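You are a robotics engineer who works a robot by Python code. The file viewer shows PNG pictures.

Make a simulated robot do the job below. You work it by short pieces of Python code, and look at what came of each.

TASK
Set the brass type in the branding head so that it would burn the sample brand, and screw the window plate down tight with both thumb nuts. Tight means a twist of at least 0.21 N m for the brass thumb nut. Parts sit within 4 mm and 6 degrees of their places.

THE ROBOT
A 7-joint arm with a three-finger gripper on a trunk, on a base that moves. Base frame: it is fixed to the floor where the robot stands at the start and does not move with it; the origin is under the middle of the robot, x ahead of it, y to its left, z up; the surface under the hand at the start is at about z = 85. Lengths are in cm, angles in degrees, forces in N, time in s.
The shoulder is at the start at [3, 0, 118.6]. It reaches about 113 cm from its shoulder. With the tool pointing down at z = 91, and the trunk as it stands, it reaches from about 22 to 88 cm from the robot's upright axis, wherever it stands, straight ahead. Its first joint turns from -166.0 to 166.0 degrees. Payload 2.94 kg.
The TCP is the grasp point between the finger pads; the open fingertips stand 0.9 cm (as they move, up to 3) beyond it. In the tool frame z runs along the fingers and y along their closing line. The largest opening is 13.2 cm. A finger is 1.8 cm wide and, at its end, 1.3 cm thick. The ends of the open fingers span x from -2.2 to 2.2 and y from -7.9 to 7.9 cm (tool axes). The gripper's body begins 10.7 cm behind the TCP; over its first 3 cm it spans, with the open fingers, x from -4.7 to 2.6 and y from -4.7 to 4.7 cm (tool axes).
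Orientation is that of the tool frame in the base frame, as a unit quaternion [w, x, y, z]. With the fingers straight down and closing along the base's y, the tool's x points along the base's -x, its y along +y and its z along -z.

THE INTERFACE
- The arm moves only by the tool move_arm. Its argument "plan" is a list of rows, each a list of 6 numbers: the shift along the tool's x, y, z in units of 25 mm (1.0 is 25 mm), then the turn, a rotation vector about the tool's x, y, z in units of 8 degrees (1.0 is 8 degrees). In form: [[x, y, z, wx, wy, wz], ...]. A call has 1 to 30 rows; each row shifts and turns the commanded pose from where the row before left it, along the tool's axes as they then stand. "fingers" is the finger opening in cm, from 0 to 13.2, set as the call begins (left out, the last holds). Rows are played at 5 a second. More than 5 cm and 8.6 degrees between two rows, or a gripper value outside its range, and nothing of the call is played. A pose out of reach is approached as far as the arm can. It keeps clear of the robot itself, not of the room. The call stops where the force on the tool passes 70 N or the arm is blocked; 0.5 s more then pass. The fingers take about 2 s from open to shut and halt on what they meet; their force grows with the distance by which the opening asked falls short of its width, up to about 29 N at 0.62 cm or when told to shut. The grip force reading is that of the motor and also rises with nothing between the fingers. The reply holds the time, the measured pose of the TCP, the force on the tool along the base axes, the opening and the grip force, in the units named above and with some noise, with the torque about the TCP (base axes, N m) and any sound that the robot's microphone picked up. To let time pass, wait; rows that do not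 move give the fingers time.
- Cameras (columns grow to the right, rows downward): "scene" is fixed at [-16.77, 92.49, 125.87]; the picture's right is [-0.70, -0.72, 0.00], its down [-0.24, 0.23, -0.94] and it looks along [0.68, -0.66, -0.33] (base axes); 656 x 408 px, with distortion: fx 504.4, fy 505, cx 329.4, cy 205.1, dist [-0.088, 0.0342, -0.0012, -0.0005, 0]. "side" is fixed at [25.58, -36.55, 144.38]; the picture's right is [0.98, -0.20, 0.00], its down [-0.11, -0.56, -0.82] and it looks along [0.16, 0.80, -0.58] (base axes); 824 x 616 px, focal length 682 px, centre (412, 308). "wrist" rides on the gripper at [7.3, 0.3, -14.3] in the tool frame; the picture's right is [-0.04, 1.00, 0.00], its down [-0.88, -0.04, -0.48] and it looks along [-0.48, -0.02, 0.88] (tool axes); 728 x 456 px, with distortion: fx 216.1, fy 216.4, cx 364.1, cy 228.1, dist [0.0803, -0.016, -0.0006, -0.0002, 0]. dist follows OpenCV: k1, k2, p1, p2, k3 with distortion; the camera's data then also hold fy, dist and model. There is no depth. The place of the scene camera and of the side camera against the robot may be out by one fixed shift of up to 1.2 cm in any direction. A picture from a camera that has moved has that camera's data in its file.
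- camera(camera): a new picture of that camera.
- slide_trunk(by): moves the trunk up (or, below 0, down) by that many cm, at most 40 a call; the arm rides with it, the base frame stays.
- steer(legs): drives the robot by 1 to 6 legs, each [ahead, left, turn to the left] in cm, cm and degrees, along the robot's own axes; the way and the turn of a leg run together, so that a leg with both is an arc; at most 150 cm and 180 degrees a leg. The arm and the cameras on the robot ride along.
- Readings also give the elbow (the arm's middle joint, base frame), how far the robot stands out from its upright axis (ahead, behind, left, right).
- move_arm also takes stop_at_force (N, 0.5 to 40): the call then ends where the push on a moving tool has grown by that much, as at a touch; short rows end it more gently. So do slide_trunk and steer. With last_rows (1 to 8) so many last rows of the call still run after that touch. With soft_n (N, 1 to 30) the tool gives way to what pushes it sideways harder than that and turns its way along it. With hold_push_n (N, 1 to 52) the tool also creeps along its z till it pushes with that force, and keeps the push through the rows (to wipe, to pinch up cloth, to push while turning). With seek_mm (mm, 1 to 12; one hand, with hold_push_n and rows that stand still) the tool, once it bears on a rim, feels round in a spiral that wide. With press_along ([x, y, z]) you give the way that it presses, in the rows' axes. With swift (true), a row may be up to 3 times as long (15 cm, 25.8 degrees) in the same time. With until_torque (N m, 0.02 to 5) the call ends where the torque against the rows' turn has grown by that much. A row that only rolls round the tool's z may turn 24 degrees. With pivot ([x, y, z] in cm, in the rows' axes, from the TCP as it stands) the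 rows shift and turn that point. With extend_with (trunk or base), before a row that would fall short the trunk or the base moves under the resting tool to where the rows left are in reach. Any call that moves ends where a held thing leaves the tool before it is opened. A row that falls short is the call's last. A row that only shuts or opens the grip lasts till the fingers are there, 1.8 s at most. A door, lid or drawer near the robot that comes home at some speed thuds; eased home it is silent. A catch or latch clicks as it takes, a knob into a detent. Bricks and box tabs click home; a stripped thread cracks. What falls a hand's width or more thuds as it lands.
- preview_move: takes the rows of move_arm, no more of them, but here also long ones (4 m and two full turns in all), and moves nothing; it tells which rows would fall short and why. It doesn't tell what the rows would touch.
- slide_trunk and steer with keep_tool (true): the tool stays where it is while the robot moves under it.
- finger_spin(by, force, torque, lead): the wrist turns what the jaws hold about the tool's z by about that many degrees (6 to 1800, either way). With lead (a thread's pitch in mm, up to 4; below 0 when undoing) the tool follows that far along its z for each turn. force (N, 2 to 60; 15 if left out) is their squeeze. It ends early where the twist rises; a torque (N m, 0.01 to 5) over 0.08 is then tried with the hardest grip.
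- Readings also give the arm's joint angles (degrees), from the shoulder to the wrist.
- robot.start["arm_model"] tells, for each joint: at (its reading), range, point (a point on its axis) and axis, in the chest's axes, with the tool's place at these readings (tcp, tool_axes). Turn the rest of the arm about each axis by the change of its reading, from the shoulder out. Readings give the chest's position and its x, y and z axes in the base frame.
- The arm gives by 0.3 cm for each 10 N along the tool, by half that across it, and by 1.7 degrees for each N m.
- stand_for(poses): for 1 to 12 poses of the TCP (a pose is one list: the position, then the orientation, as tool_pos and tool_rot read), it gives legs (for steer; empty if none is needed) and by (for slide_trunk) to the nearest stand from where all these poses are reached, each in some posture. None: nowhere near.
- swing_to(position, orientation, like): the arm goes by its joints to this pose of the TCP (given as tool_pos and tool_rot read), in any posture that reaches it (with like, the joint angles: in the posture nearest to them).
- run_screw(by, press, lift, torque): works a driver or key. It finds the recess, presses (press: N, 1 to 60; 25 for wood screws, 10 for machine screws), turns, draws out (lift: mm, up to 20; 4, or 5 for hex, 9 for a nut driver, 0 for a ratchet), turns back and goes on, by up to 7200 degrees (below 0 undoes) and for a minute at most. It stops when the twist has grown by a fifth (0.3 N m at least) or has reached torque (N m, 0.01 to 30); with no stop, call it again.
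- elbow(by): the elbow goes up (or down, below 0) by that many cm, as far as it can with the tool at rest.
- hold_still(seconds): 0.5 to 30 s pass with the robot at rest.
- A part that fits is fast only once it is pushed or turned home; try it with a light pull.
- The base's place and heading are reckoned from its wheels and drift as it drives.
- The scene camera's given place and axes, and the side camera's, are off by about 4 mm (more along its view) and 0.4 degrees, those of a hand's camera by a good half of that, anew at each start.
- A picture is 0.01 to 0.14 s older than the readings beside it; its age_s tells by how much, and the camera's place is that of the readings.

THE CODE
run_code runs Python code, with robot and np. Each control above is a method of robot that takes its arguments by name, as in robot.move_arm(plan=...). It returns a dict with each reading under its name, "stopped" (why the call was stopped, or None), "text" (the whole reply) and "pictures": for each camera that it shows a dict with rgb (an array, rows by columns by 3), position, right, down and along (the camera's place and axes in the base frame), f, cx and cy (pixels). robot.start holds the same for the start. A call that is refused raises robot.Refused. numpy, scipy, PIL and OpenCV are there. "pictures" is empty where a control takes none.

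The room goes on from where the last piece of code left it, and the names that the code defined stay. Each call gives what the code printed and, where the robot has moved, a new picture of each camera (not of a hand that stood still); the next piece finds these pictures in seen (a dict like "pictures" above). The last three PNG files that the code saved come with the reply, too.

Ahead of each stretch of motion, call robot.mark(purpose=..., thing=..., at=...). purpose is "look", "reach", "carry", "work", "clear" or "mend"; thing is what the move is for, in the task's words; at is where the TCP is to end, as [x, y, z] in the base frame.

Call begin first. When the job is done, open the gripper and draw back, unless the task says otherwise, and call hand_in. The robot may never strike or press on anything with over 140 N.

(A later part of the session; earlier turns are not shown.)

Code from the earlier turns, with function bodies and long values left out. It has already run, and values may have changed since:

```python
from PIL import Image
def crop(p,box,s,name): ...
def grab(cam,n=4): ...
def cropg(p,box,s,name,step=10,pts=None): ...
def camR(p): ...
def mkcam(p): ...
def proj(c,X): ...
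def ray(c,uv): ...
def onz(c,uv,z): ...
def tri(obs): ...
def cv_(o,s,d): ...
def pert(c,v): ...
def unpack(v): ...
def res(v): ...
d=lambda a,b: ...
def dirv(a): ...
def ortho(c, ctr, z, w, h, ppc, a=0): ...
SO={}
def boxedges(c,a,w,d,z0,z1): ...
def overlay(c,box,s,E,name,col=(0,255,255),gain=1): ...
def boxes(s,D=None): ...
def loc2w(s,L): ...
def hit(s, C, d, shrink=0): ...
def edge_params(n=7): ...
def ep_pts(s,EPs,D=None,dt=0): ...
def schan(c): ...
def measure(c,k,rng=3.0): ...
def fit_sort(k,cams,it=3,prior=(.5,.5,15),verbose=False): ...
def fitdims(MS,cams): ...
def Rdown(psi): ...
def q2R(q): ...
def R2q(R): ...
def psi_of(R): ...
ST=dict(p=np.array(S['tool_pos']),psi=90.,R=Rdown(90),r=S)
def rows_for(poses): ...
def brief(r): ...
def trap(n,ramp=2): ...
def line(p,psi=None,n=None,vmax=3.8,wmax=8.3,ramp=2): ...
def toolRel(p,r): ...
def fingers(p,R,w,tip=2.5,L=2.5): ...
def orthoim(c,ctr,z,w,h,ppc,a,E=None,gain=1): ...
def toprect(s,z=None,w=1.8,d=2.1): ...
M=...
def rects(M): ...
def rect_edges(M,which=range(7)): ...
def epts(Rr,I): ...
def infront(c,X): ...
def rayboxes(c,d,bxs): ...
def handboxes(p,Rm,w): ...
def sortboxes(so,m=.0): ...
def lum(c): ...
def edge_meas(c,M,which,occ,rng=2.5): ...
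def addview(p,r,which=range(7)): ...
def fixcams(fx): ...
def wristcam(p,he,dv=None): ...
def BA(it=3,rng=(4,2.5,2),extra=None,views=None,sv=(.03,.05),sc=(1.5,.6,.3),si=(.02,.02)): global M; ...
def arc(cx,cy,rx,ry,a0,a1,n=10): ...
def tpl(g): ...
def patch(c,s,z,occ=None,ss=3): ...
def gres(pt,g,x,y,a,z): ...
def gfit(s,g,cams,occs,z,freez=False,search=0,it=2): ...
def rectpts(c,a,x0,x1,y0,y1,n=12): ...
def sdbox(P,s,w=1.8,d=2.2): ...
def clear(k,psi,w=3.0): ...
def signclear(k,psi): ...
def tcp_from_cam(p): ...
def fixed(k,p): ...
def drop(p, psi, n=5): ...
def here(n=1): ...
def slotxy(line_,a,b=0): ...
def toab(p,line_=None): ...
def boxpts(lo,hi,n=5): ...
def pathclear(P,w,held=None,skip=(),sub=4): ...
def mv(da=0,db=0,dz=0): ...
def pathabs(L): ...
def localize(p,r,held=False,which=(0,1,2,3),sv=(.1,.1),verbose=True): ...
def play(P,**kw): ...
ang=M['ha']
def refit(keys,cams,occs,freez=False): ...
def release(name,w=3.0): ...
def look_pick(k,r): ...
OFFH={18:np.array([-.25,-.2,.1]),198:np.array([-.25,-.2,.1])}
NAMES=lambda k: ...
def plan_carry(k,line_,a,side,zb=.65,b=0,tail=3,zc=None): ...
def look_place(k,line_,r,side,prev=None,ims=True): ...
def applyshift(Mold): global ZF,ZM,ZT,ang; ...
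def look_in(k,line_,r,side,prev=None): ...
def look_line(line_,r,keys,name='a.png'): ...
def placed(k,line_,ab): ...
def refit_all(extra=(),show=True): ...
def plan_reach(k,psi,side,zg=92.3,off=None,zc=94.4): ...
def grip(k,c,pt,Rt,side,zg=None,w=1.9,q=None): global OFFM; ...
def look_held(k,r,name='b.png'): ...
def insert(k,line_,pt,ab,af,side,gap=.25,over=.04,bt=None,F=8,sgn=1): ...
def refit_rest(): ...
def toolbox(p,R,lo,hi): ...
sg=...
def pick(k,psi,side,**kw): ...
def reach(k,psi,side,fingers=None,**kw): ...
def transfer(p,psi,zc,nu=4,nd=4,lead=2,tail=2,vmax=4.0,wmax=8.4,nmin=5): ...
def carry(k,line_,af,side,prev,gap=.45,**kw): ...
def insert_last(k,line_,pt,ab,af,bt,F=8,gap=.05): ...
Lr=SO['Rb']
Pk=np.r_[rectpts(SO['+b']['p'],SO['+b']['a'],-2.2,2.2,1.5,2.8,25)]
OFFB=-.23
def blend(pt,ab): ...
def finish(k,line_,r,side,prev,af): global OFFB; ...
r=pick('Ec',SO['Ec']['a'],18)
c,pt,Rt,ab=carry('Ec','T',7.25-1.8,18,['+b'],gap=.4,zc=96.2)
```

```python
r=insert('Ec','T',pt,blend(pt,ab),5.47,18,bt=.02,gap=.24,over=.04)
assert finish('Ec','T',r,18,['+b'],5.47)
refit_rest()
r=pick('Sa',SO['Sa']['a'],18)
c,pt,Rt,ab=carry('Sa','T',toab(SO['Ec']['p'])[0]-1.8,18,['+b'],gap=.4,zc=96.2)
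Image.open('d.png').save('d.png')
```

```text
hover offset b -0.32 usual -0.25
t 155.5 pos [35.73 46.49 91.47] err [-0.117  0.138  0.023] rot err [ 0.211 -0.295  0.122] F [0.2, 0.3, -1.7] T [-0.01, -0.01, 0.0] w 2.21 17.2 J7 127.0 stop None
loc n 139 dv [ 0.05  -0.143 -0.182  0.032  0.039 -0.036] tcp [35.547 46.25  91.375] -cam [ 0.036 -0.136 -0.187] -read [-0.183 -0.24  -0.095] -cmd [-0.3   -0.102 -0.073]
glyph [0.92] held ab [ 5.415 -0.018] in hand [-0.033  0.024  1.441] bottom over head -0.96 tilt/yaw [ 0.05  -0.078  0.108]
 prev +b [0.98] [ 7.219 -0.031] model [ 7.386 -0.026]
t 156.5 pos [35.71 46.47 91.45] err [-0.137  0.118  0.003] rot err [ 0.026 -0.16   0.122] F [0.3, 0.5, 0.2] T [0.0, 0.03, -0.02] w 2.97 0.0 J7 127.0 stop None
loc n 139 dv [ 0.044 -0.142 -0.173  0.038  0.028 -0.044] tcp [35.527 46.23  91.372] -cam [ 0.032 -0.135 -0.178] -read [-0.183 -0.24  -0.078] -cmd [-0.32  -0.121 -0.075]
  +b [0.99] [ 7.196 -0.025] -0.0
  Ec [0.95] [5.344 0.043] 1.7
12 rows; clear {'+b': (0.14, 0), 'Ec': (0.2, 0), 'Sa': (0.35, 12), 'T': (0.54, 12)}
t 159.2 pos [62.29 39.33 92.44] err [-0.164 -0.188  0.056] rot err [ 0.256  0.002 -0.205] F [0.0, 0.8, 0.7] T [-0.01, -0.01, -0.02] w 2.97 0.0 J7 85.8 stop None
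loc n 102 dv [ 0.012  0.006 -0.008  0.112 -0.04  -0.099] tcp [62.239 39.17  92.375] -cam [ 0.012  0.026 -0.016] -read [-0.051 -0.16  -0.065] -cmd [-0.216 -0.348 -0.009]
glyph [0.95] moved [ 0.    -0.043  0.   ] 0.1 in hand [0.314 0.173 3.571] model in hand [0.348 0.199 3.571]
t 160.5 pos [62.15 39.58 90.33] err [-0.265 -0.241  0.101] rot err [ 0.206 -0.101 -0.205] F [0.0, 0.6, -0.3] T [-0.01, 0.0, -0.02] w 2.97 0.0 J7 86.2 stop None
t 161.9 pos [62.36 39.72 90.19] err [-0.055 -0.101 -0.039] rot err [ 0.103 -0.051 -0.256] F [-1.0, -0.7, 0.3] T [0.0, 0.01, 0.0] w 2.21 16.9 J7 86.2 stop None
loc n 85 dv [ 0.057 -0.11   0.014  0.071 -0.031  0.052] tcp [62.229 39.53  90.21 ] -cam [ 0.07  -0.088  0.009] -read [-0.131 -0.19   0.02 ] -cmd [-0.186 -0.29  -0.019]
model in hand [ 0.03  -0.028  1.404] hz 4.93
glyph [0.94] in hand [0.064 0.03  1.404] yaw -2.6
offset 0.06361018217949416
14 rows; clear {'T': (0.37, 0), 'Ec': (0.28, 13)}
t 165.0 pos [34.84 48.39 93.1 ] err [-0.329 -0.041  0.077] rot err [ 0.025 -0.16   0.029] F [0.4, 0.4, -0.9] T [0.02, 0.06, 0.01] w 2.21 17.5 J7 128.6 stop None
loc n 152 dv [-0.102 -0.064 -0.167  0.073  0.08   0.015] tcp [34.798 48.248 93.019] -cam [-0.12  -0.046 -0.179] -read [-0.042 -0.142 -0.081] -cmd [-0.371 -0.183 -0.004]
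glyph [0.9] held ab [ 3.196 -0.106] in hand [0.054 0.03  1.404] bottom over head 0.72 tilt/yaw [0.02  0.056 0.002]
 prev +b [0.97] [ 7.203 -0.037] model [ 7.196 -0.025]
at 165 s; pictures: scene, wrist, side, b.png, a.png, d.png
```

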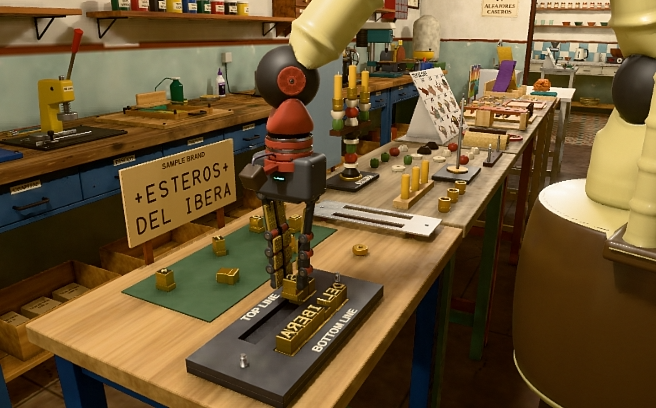

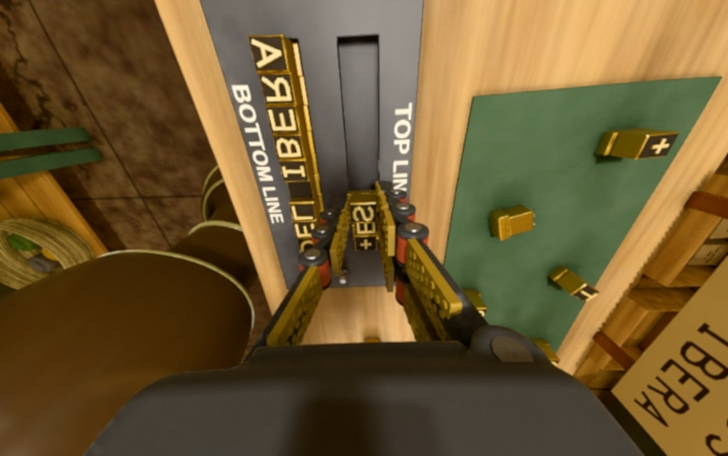

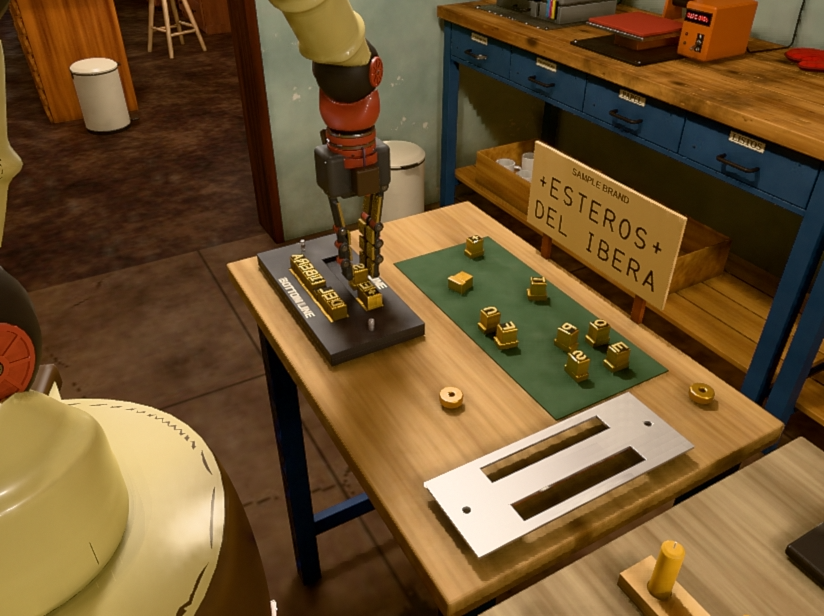

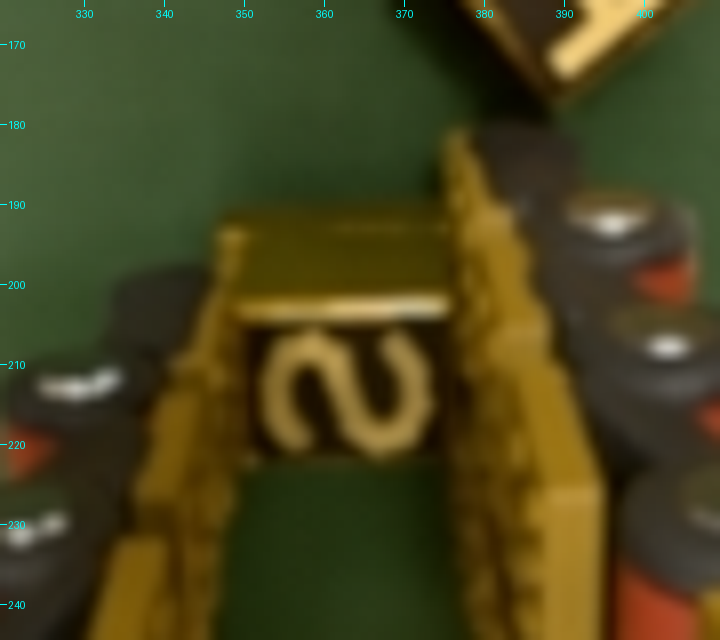

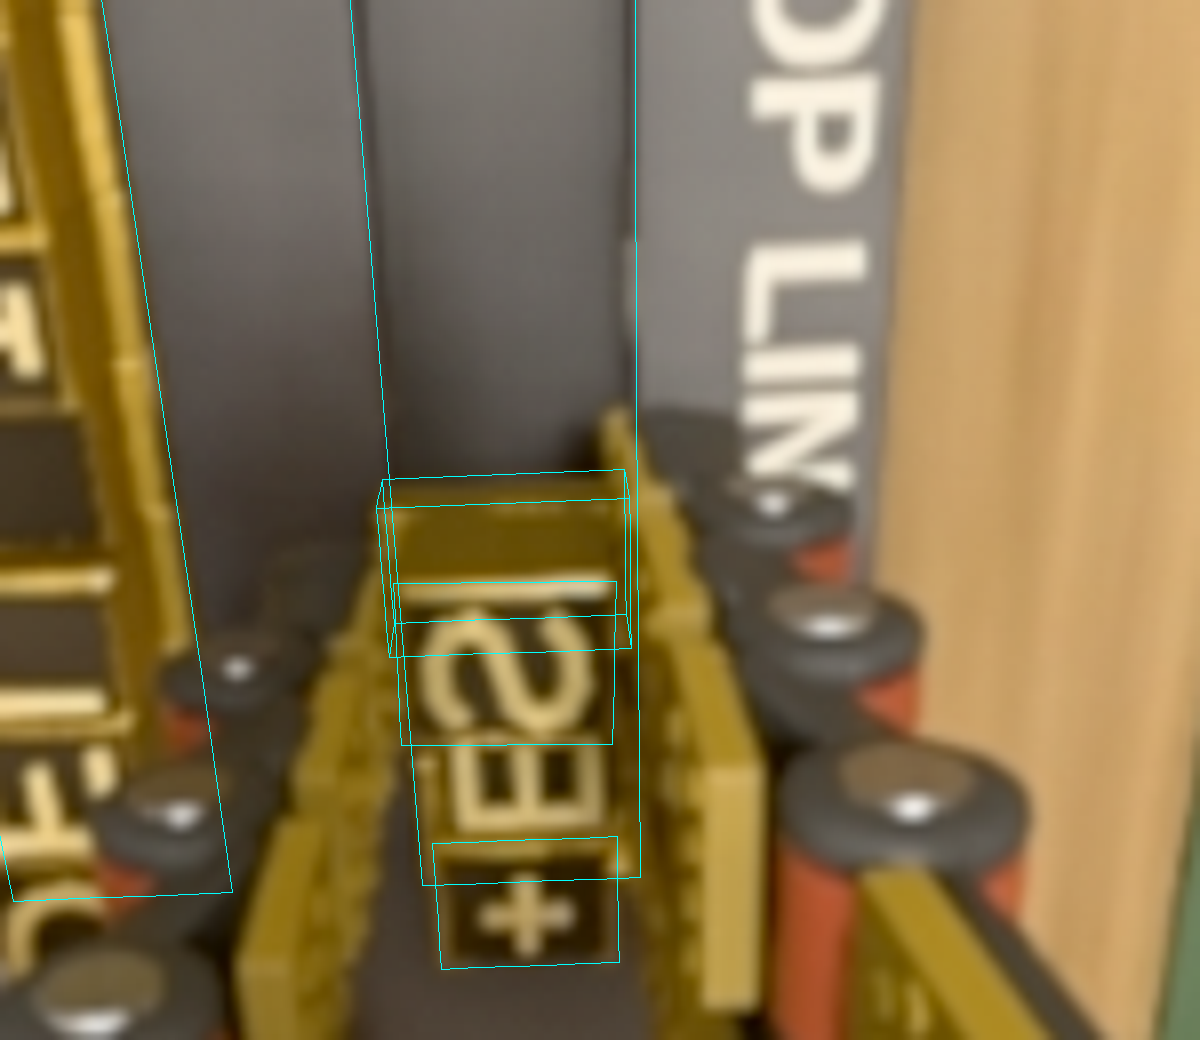

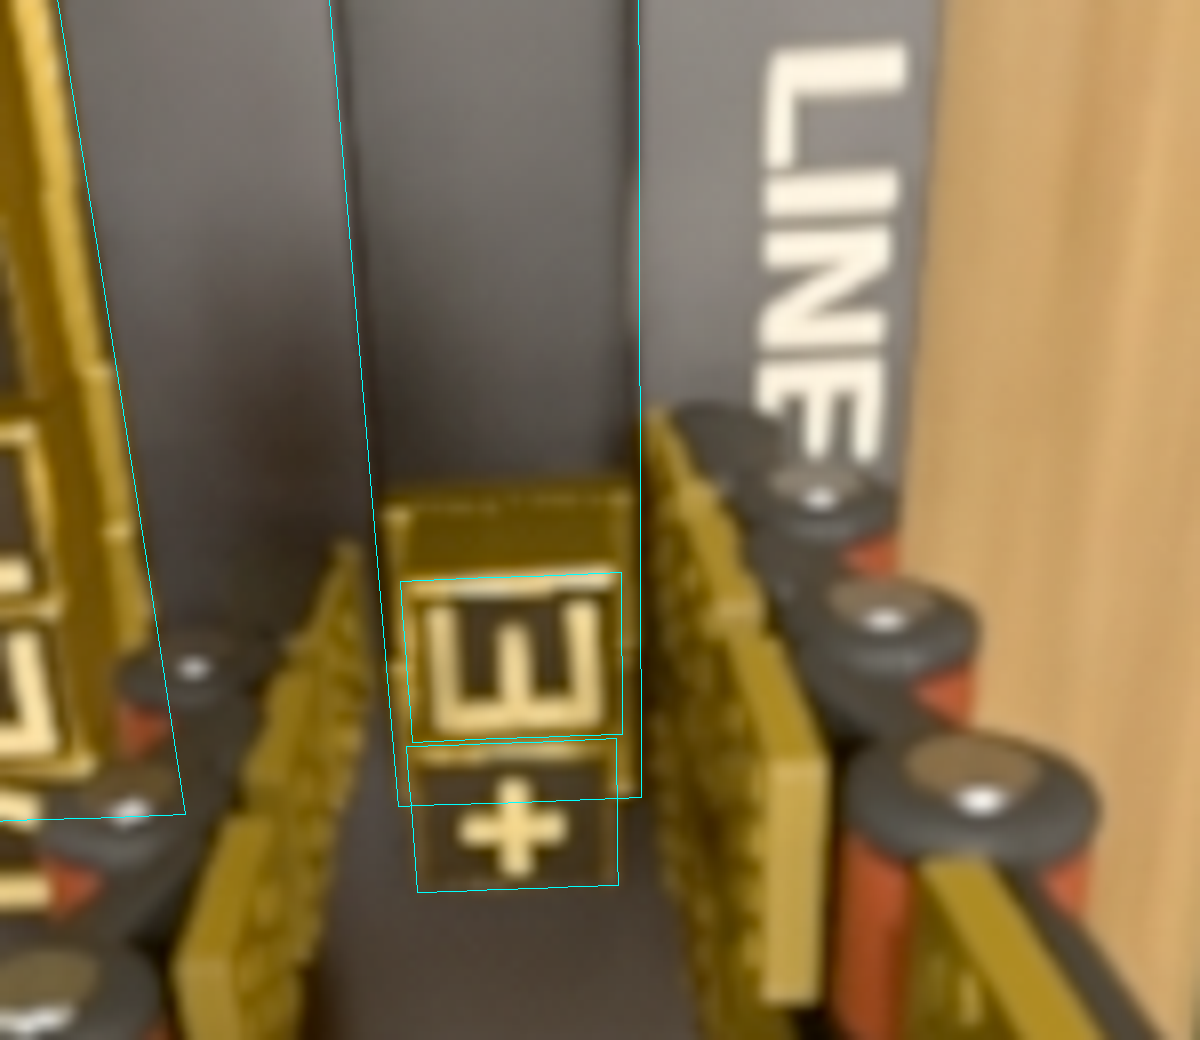

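```python
r=insert('Sa','T',pt,blend(pt,ab),3.62,18,bt=.04,gap=.24,over=.04)
assert finish('Sa','T',r,18,['+b','Ec'],3.62)
refit_rest()
def signclr(p,psi):
    P=np.r_[rectpts(p,psi,-2.7,2.7,-4.8,4.8),rectpts(p,psi,-4.8,0,-2.6,2.6),rectpts(p,psi,0,9.6,-1.7,2.2)]
    return round(float(((sg[1][:2]-P)@dirv(ang)[:2]).min()),1)
print('sign',signclr(SO['T']['p'],SO['T']['a'])); assert signclr(SO['T']['p'],SO['T']['a'])>1.2
OFFM=np.array([-.22,-.3,0])
r=pick('T',SO['T']['a'],18)
c,pt,Rt,ab=carry('T','T',toab(SO['Sa']['p'])[0]-1.8,18,['+b','Ec'],gap=.4,zc=96.2)
Image.open('d.png').save('d.png')
```

```text
hover offset b -0.41 usual -0.29
t 166.9 pos [35.16 47.9  91.18] err [-0.232 -0.116 -0.121] rot err [ 0.093 -0.067  0.029] F [-1.8, 0.2, -1.3] T [0.01, 0.06, -0.02] w 2.21 16.9 J7 127.9 stop None
loc n 140 dv [-0.003 -0.112 -0.059  0.068 -0.002 -0.001] tcp [35.111 47.808 91.211] -cam [-0.003 -0.095 -0.067] -read [-0.049 -0.092  0.031] -cmd [-0.281 -0.208 -0.091]
glyph [0.88] held ab [3.715 0.054] in hand [0.047 0.03  1.404] bottom over head -1.09 tilt/yaw [0.127 0.131 0.025]
 prev Ec [0.95] [ 5.43  -0.013] model [5.344 0.043]
t 167.9 pos [35.19 47.92 91.13] err [-0.202 -0.096 -0.171] rot err [0.    0.    0.029] F [1.1, 0.7, -0.2] T [-0.04, -0.01, -0.02] w 2.96 0.0 J7 127.9 stop None
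loc n 144 dv [ 0.079  0.049 -0.123  0.067 -0.042  0.029] tcp [35.139 47.806 91.151] -cam [ 0.093  0.067 -0.129] -read [-0.051 -0.114  0.021] -cmd [-0.253 -0.21  -0.15 ]
  +b [0.97] [ 7.197 -0.031] 0.4
  Ec [0.94] [ 5.422 -0.011] 0.1
  Sa [0.93] [3.614 0.064] -0.8
sign 1.0
Traceback (most recent call last):
  File "code55", line 8, in <module>
    print('sign',signclr(SO['T']['p'],SO['T']['a'])); assert signclr(SO['T']['p'],SO['T']['a'])>1.2
                                                             ^^^^^^^^^^^^^^^^^^^^^^^^^^^^^^^^^^^^^^
AssertionError
at 168 s; pictures: scene, wrist, side, a.png, d.png
```

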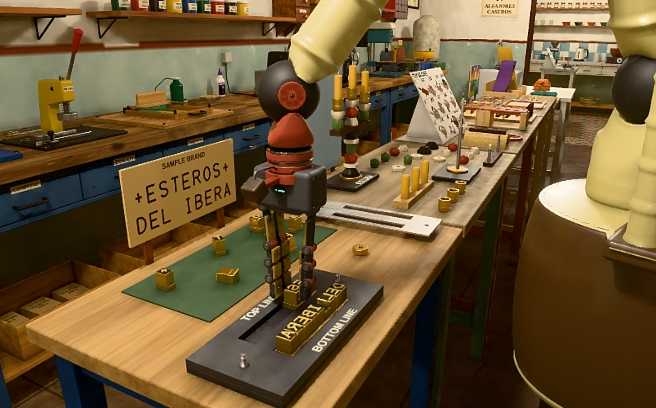

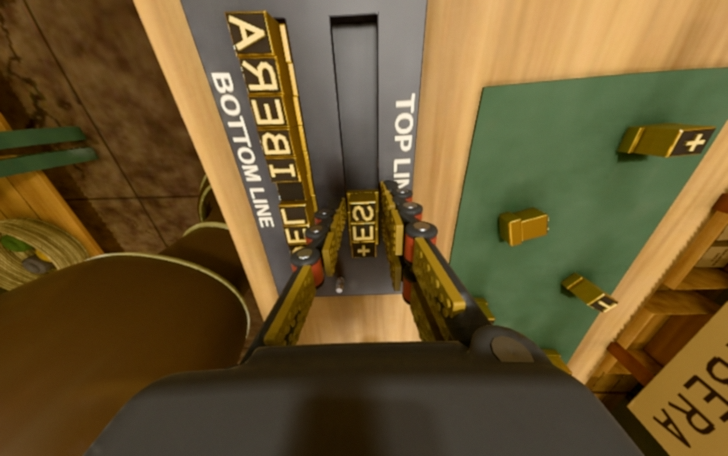

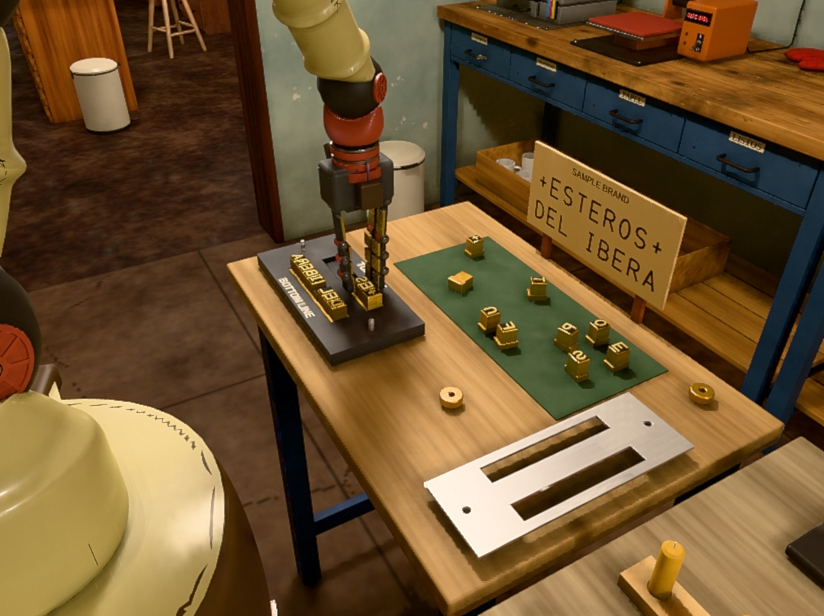

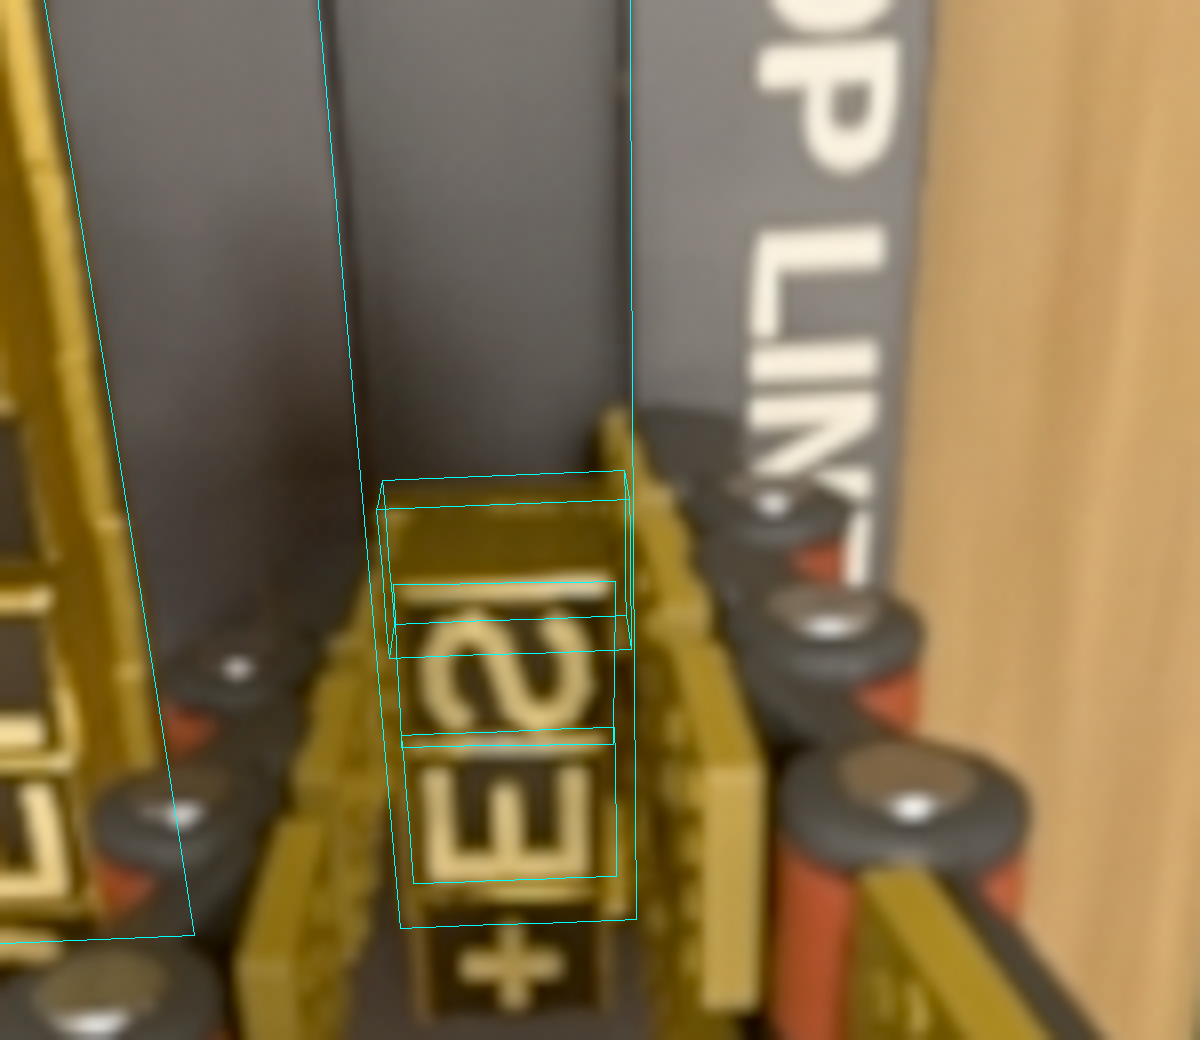

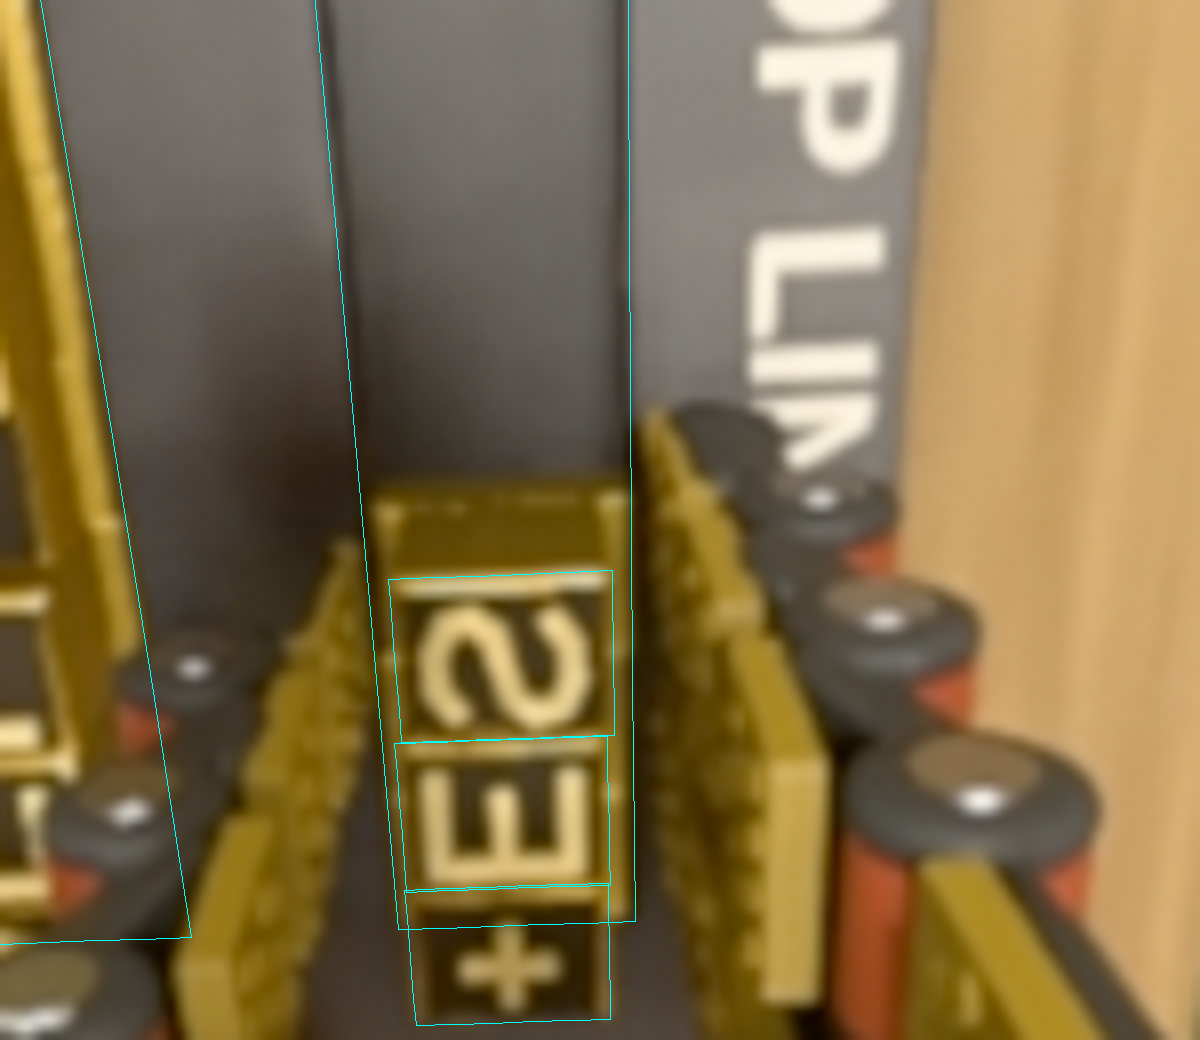

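```python
OFFM=np.array([-.22,-.3,0])
r=pick('T',SO['T']['a'],18)
c,pt,Rt,ab=carry('T','T',toab(SO['Sa']['p'])[0]-1.8,18,['+b','Ec'],gap=.4,zc=96.2)
```

```text
12 rows; clear {'Sa': (0.15, 0), '+b': (0.51, 1), 'Ec': (0.08, 0), 'T': (0.35, 12)}
t 170.8 pos [61.43 44.26 92.22] err [-0.143 -0.182 -0.08 ] rot err [ 0.119 -0.343 -0.287] F [0.1, 0.3, -0.3] T [0.0, 0.02, -0.03] w 2.96 0.0 J7 142.3 stop None
loc n 113 dv [-0.037 -0.071  0.062  0.019  0.025  0.052] tcp [61.288 44.114 92.31 ] -cam [-0.037 -0.068  0.06 ] -read [-0.142 -0.146  0.09 ] -cmd [-0.285 -0.327  0.01 ]
glyph [0.98] moved [0.023 0.009 0.   ] 0.6 in hand [0.093 0.094 3.504] model in hand [0.078 0.075 3.504]
t 172.0 pos [61.57 44.35 90.31] err [-0.086 -0.114  0.1  ] rot err [ 0.14  -0.182 -0.196] F [-0.2, 1.4, 0.0] T [0.03, 0.0, 0.02] w 2.96 0.0 J7 142.2 stop None
t 173.3 pos [61.59 44.35 90.29] err [-0.066 -0.114  0.08 ] rot err [-0.091 -0.07  -0.357] F [-0.5, -0.3, -0.1] T [0.0, -0.01, 0.0] w 2.21 17.4 J7 142.3 stop None
loc n 102 dv [-0.022  0.038 -0.013  0.058 -0.034 -0.007] tcp [61.495 44.23  90.235] -cam [-0.014  0.053 -0.021] -read [-0.095 -0.12  -0.055] -cmd [-0.161 -0.235  0.025]
model in hand [-0.059 -0.076  1.429] hz 4.96
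glyph [0.93] in hand [-0.044  0.014  1.429] yaw 0.5
offset -0.04368155812612722
14 rows; clear {'Sa': (0.31, 13)}
t 176.6 pos [34.32 50.17 92.93] err [-0.251 -0.108 -0.192] rot err [ 0.253 -0.042  0.122] F [0.6, -1.4, -1.2] T [-0.01, 0.0, -0.02] w 2.21 17.1 J7 129.7 stop None
loc n 140 dv [-0.011 -0.105  0.055  0.025  0.106 -0.11 ] tcp [34.285 50.031 92.968] -cam [-0.051 -0.102  0.048] -read [-0.035 -0.139  0.038] -cmd [-0.286 -0.248 -0.154]
glyph [0.93] held ab [ 1.432 -0.062] in hand [-0.043  0.005  1.429] bottom over head 0.65 tilt/yaw [0.294 0.021 0.14 ]
 prev +b [0.96] [ 7.225 -0.04 ] model [ 7.197 -0.031]
 prev Ec [0.94] [ 5.423 -0.016] model [ 5.422 -0.011]
at 177 s; pictures: scene, wrist, side, c.png, b.png, a.png
```

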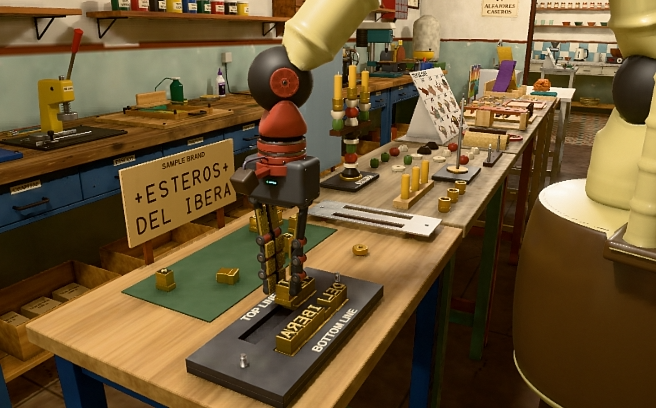

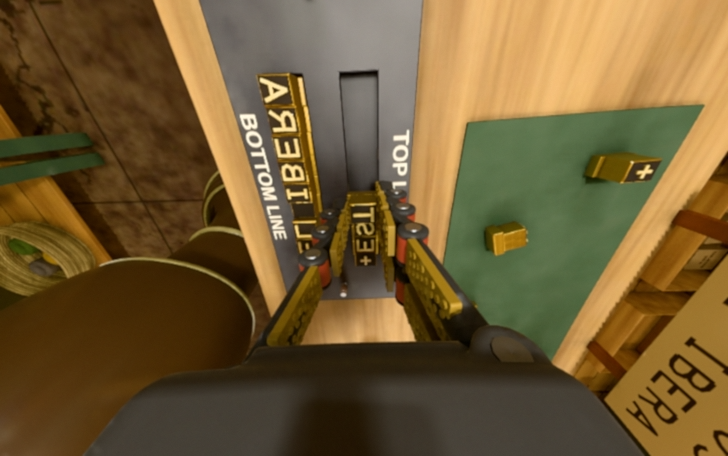

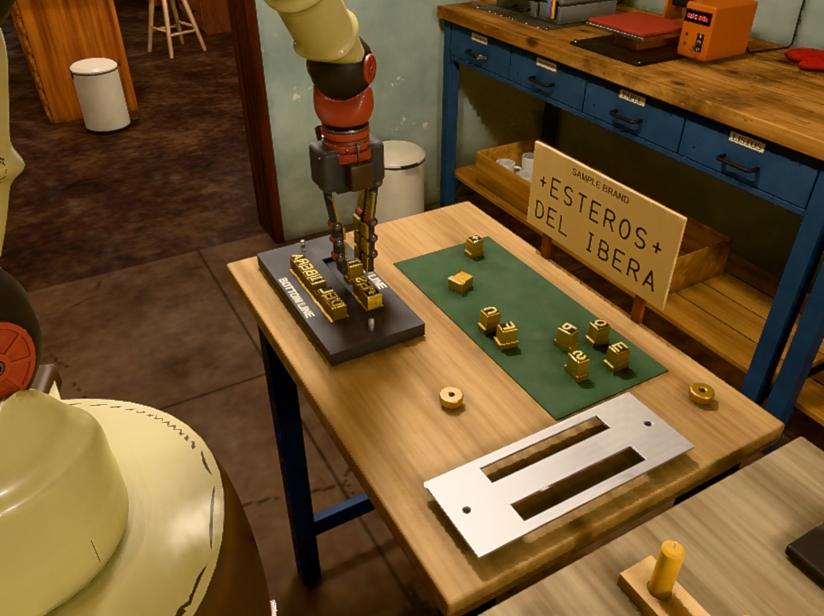

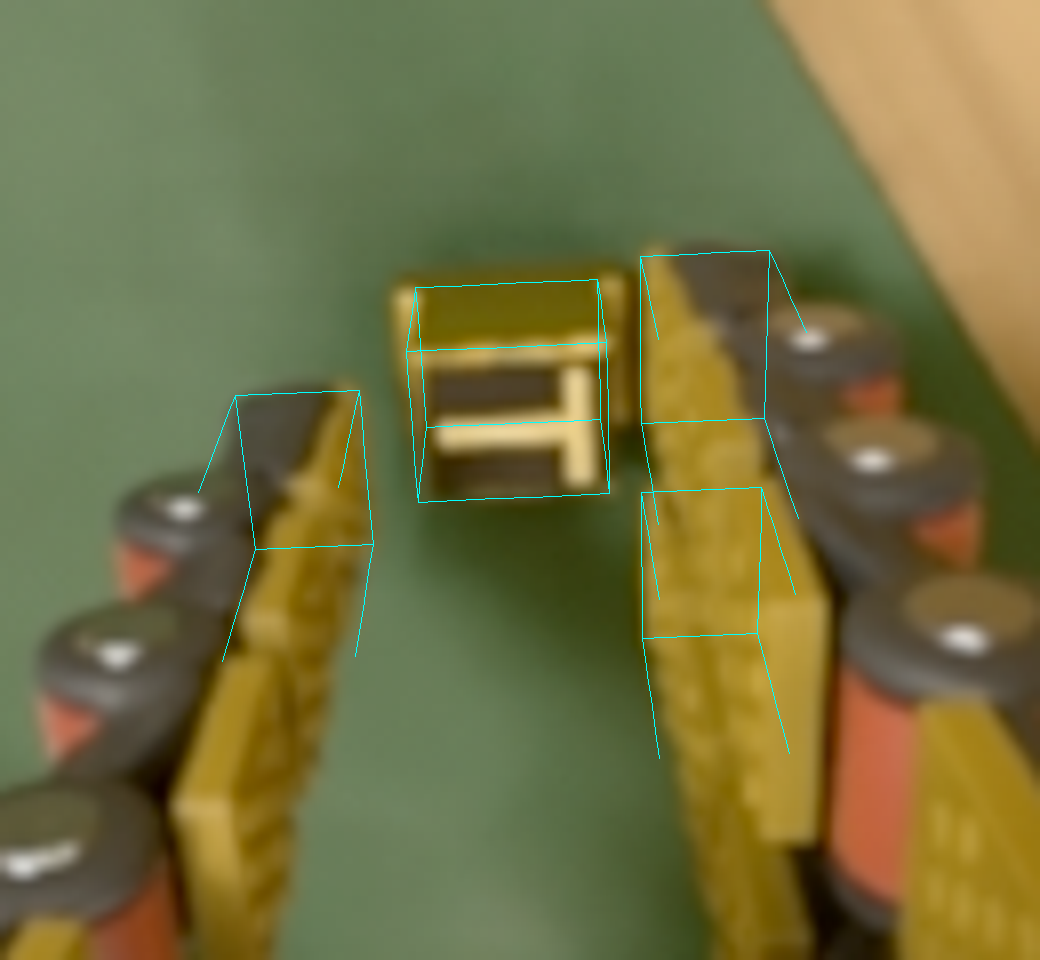

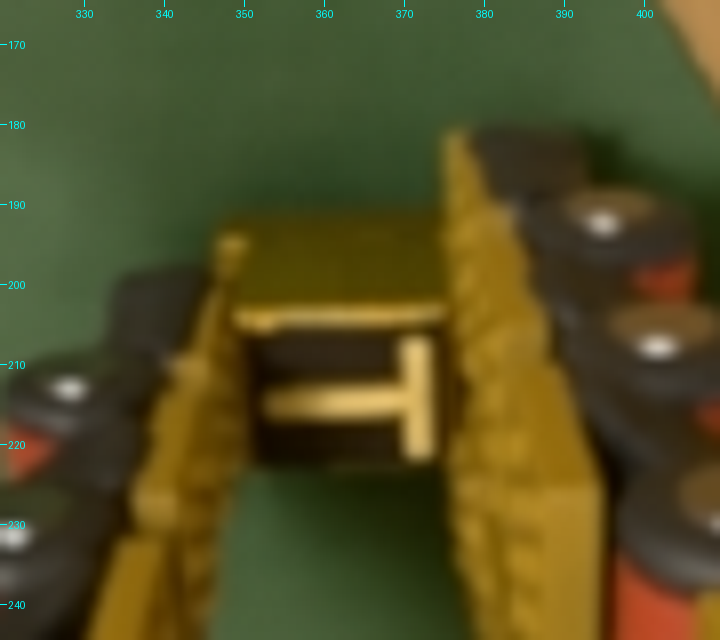

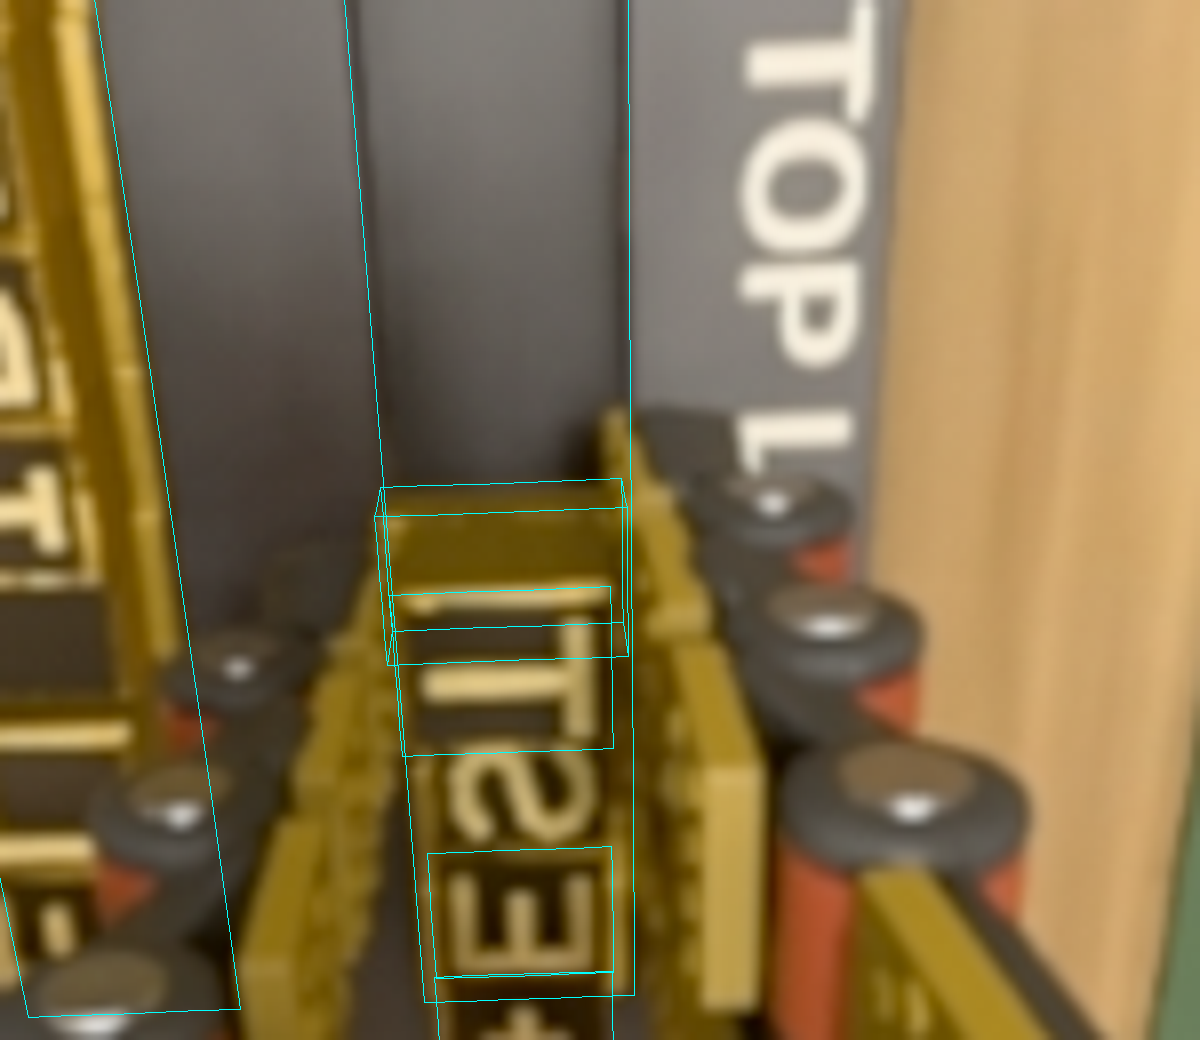

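```python
r=insert('T','T',pt,blend(pt,ab),1.83,18,bt=.05,gap=.24,over=.03)
assert finish('T','T',r,18,['Ec','Sa'],1.83)
refit_rest()
print('sign',signclr(SO['Ea']['p'],SO['Ea']['a']-180))
r=pick('Ea',SO['Ea']['a']-180,198)
OFFH[198]=OFFH[18]+[-.06,.2,0]
c,pt,Rt,ab=carry('Ea','T',toab(SO['T']['p'])[0]+.13-1.8,198,['Sa','T'],gap=.45,zc=96.2)
Image.open('d.png').save('d.png')
```

```text
hover offset b -0.35 usual -0.3
t 178.5 pos [34.54 49.81 91.47] err [-0.245 -0.088 -0.007] rot err [0.32  0.051 0.122] F [-0.7, -0.3, -0.8] T [0.01, 0.09, 0.0] w 2.21 16.8 J7 129.2 stop None
loc n 138 dv [-0.05   0.037 -0.061  0.016  0.043  0.012] tcp [34.516 49.645 91.362] -cam [-0.059  0.041 -0.065] -read [-0.024 -0.165 -0.108] -cmd [-0.269 -0.254 -0.115]
glyph [0.92] held ab [1.871 0.034] in hand [-0.045  0.003  1.429] bottom over head -0.96 tilt/yaw [0.344 0.137 0.133]
 prev Sa [0.94] [3.612 0.04 ] model [3.614 0.064]
t 179.3 pos [34.65 49.91 91.51] err [-0.135  0.012  0.033] rot err [ 0.253 -0.042  0.122] F [0.5, 0.1, 0.4] T [0.0, 0.02, 0.01] w 2.96 0.0 J7 129.2 stop None
loc n 134 dv [ 0.041 -0.122 -0.108  0.051 -0.022  0.059] tcp [34.571 49.688 91.419] -cam [ 0.053 -0.108 -0.114] -read [-0.079 -0.222 -0.091] -cmd [-0.215 -0.21  -0.057]
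  Ec [0.96] [ 5.412 -0.016] -0.0
  Sa [0.95] [3.586 0.036] -0.1
  T [0.98] [1.734 0.03 ] 0.2
sign 4.2
15 rows; clear {'T': (0.13, 0), 'Sa': (0.14, 0), 'Ec': (0.56, 1), 'Ea': (0.35, 15)}
t 182.8 pos [66.24 26.72 92.3 ] err [-0.143 -0.062  0.01 ] rot err [-0.14  -0.182  0.034] F [-0.5, 0.3, -0.5] T [0.0, 0.04, -0.03] w 2.96 0.2 J7 98.0 stop None
loc n 130 dv [-0.051  0.085 -0.072  0.052  0.039  0.018] tcp [66.127 26.659 92.314] -cam [-0.059  0.098 -0.079] -read [-0.113 -0.061  0.014] -cmd [-0.256 -0.123  0.024]
glyph [0.96] moved [0.035 0.025 0.   ] 0.6 in hand [ 0.008 -0.019  3.508] model in hand [-0.007 -0.059  3.508]
t 183.8 pos [66.06 26.5  90.17] err [-0.33  -0.106 -0.026] rot err [-0.07  -0.091  0.034] F [0.2, 0.3, -0.6] T [0.0, -0.03, 0.03] w 2.96 0.1 J7 97.9 stop None
t 185.0 pos [66.05 26.47 90.21] err [-0.34  -0.136  0.014] rot err [ 0.203 -0.3   -0.057] F [0.1, 0.1, 0.0] T [0.0, 0.0, 0.01] w 2.2 17.2 J7 97.8 stop None
loc n 107 dv [-0.03  -0.095  0.018  0.136 -0.119  0.071] tcp [66.068 26.435 90.244] -cam [ 0.009 -0.059  0.005] -read [ 0.018 -0.035  0.034] -cmd [-0.321 -0.171  0.047]
model in hand [0.202 0.087 1.439] hz 4.97
glyph [0.94] in hand [0.202 0.025 1.439] yaw 1.1
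offset 0.20241179787476235
29 rows; clear {'T': (0.32, 28)}
t 191.1 pos [33.81 52.06 93.06] err [-0.232  0.101  0.022] rot err [ 0.118 -0.227 -0.291] F [0.3, 0.4, -2.2] T [-0.01, -0.05, 0.0] w 2.2 17.1 J7 -48.2 stop None
loc n 111 dv [-0.01   0.082  0.022  0.016  0.069  0.021] tcp [33.803 52.082 92.994] -cam [-0.03   0.085  0.026] -read [-0.007  0.022 -0.066] -cmd [-0.239  0.123 -0.044]
glyph [0.91] held ab [-0.462  0.084] in hand [0.24  0.033 1.438] bottom over head 0.66 tilt/yaw [ 0.023 -0.295 -0.346]
 prev Sa [0.96] [3.729 0.04 ] model [3.586 0.036]
 prev T [0.97] [1.878 0.036] model [1.734 0.03 ]
at 191 s; pictures: scene, wrist, side, b.png, a.png, d.png
```

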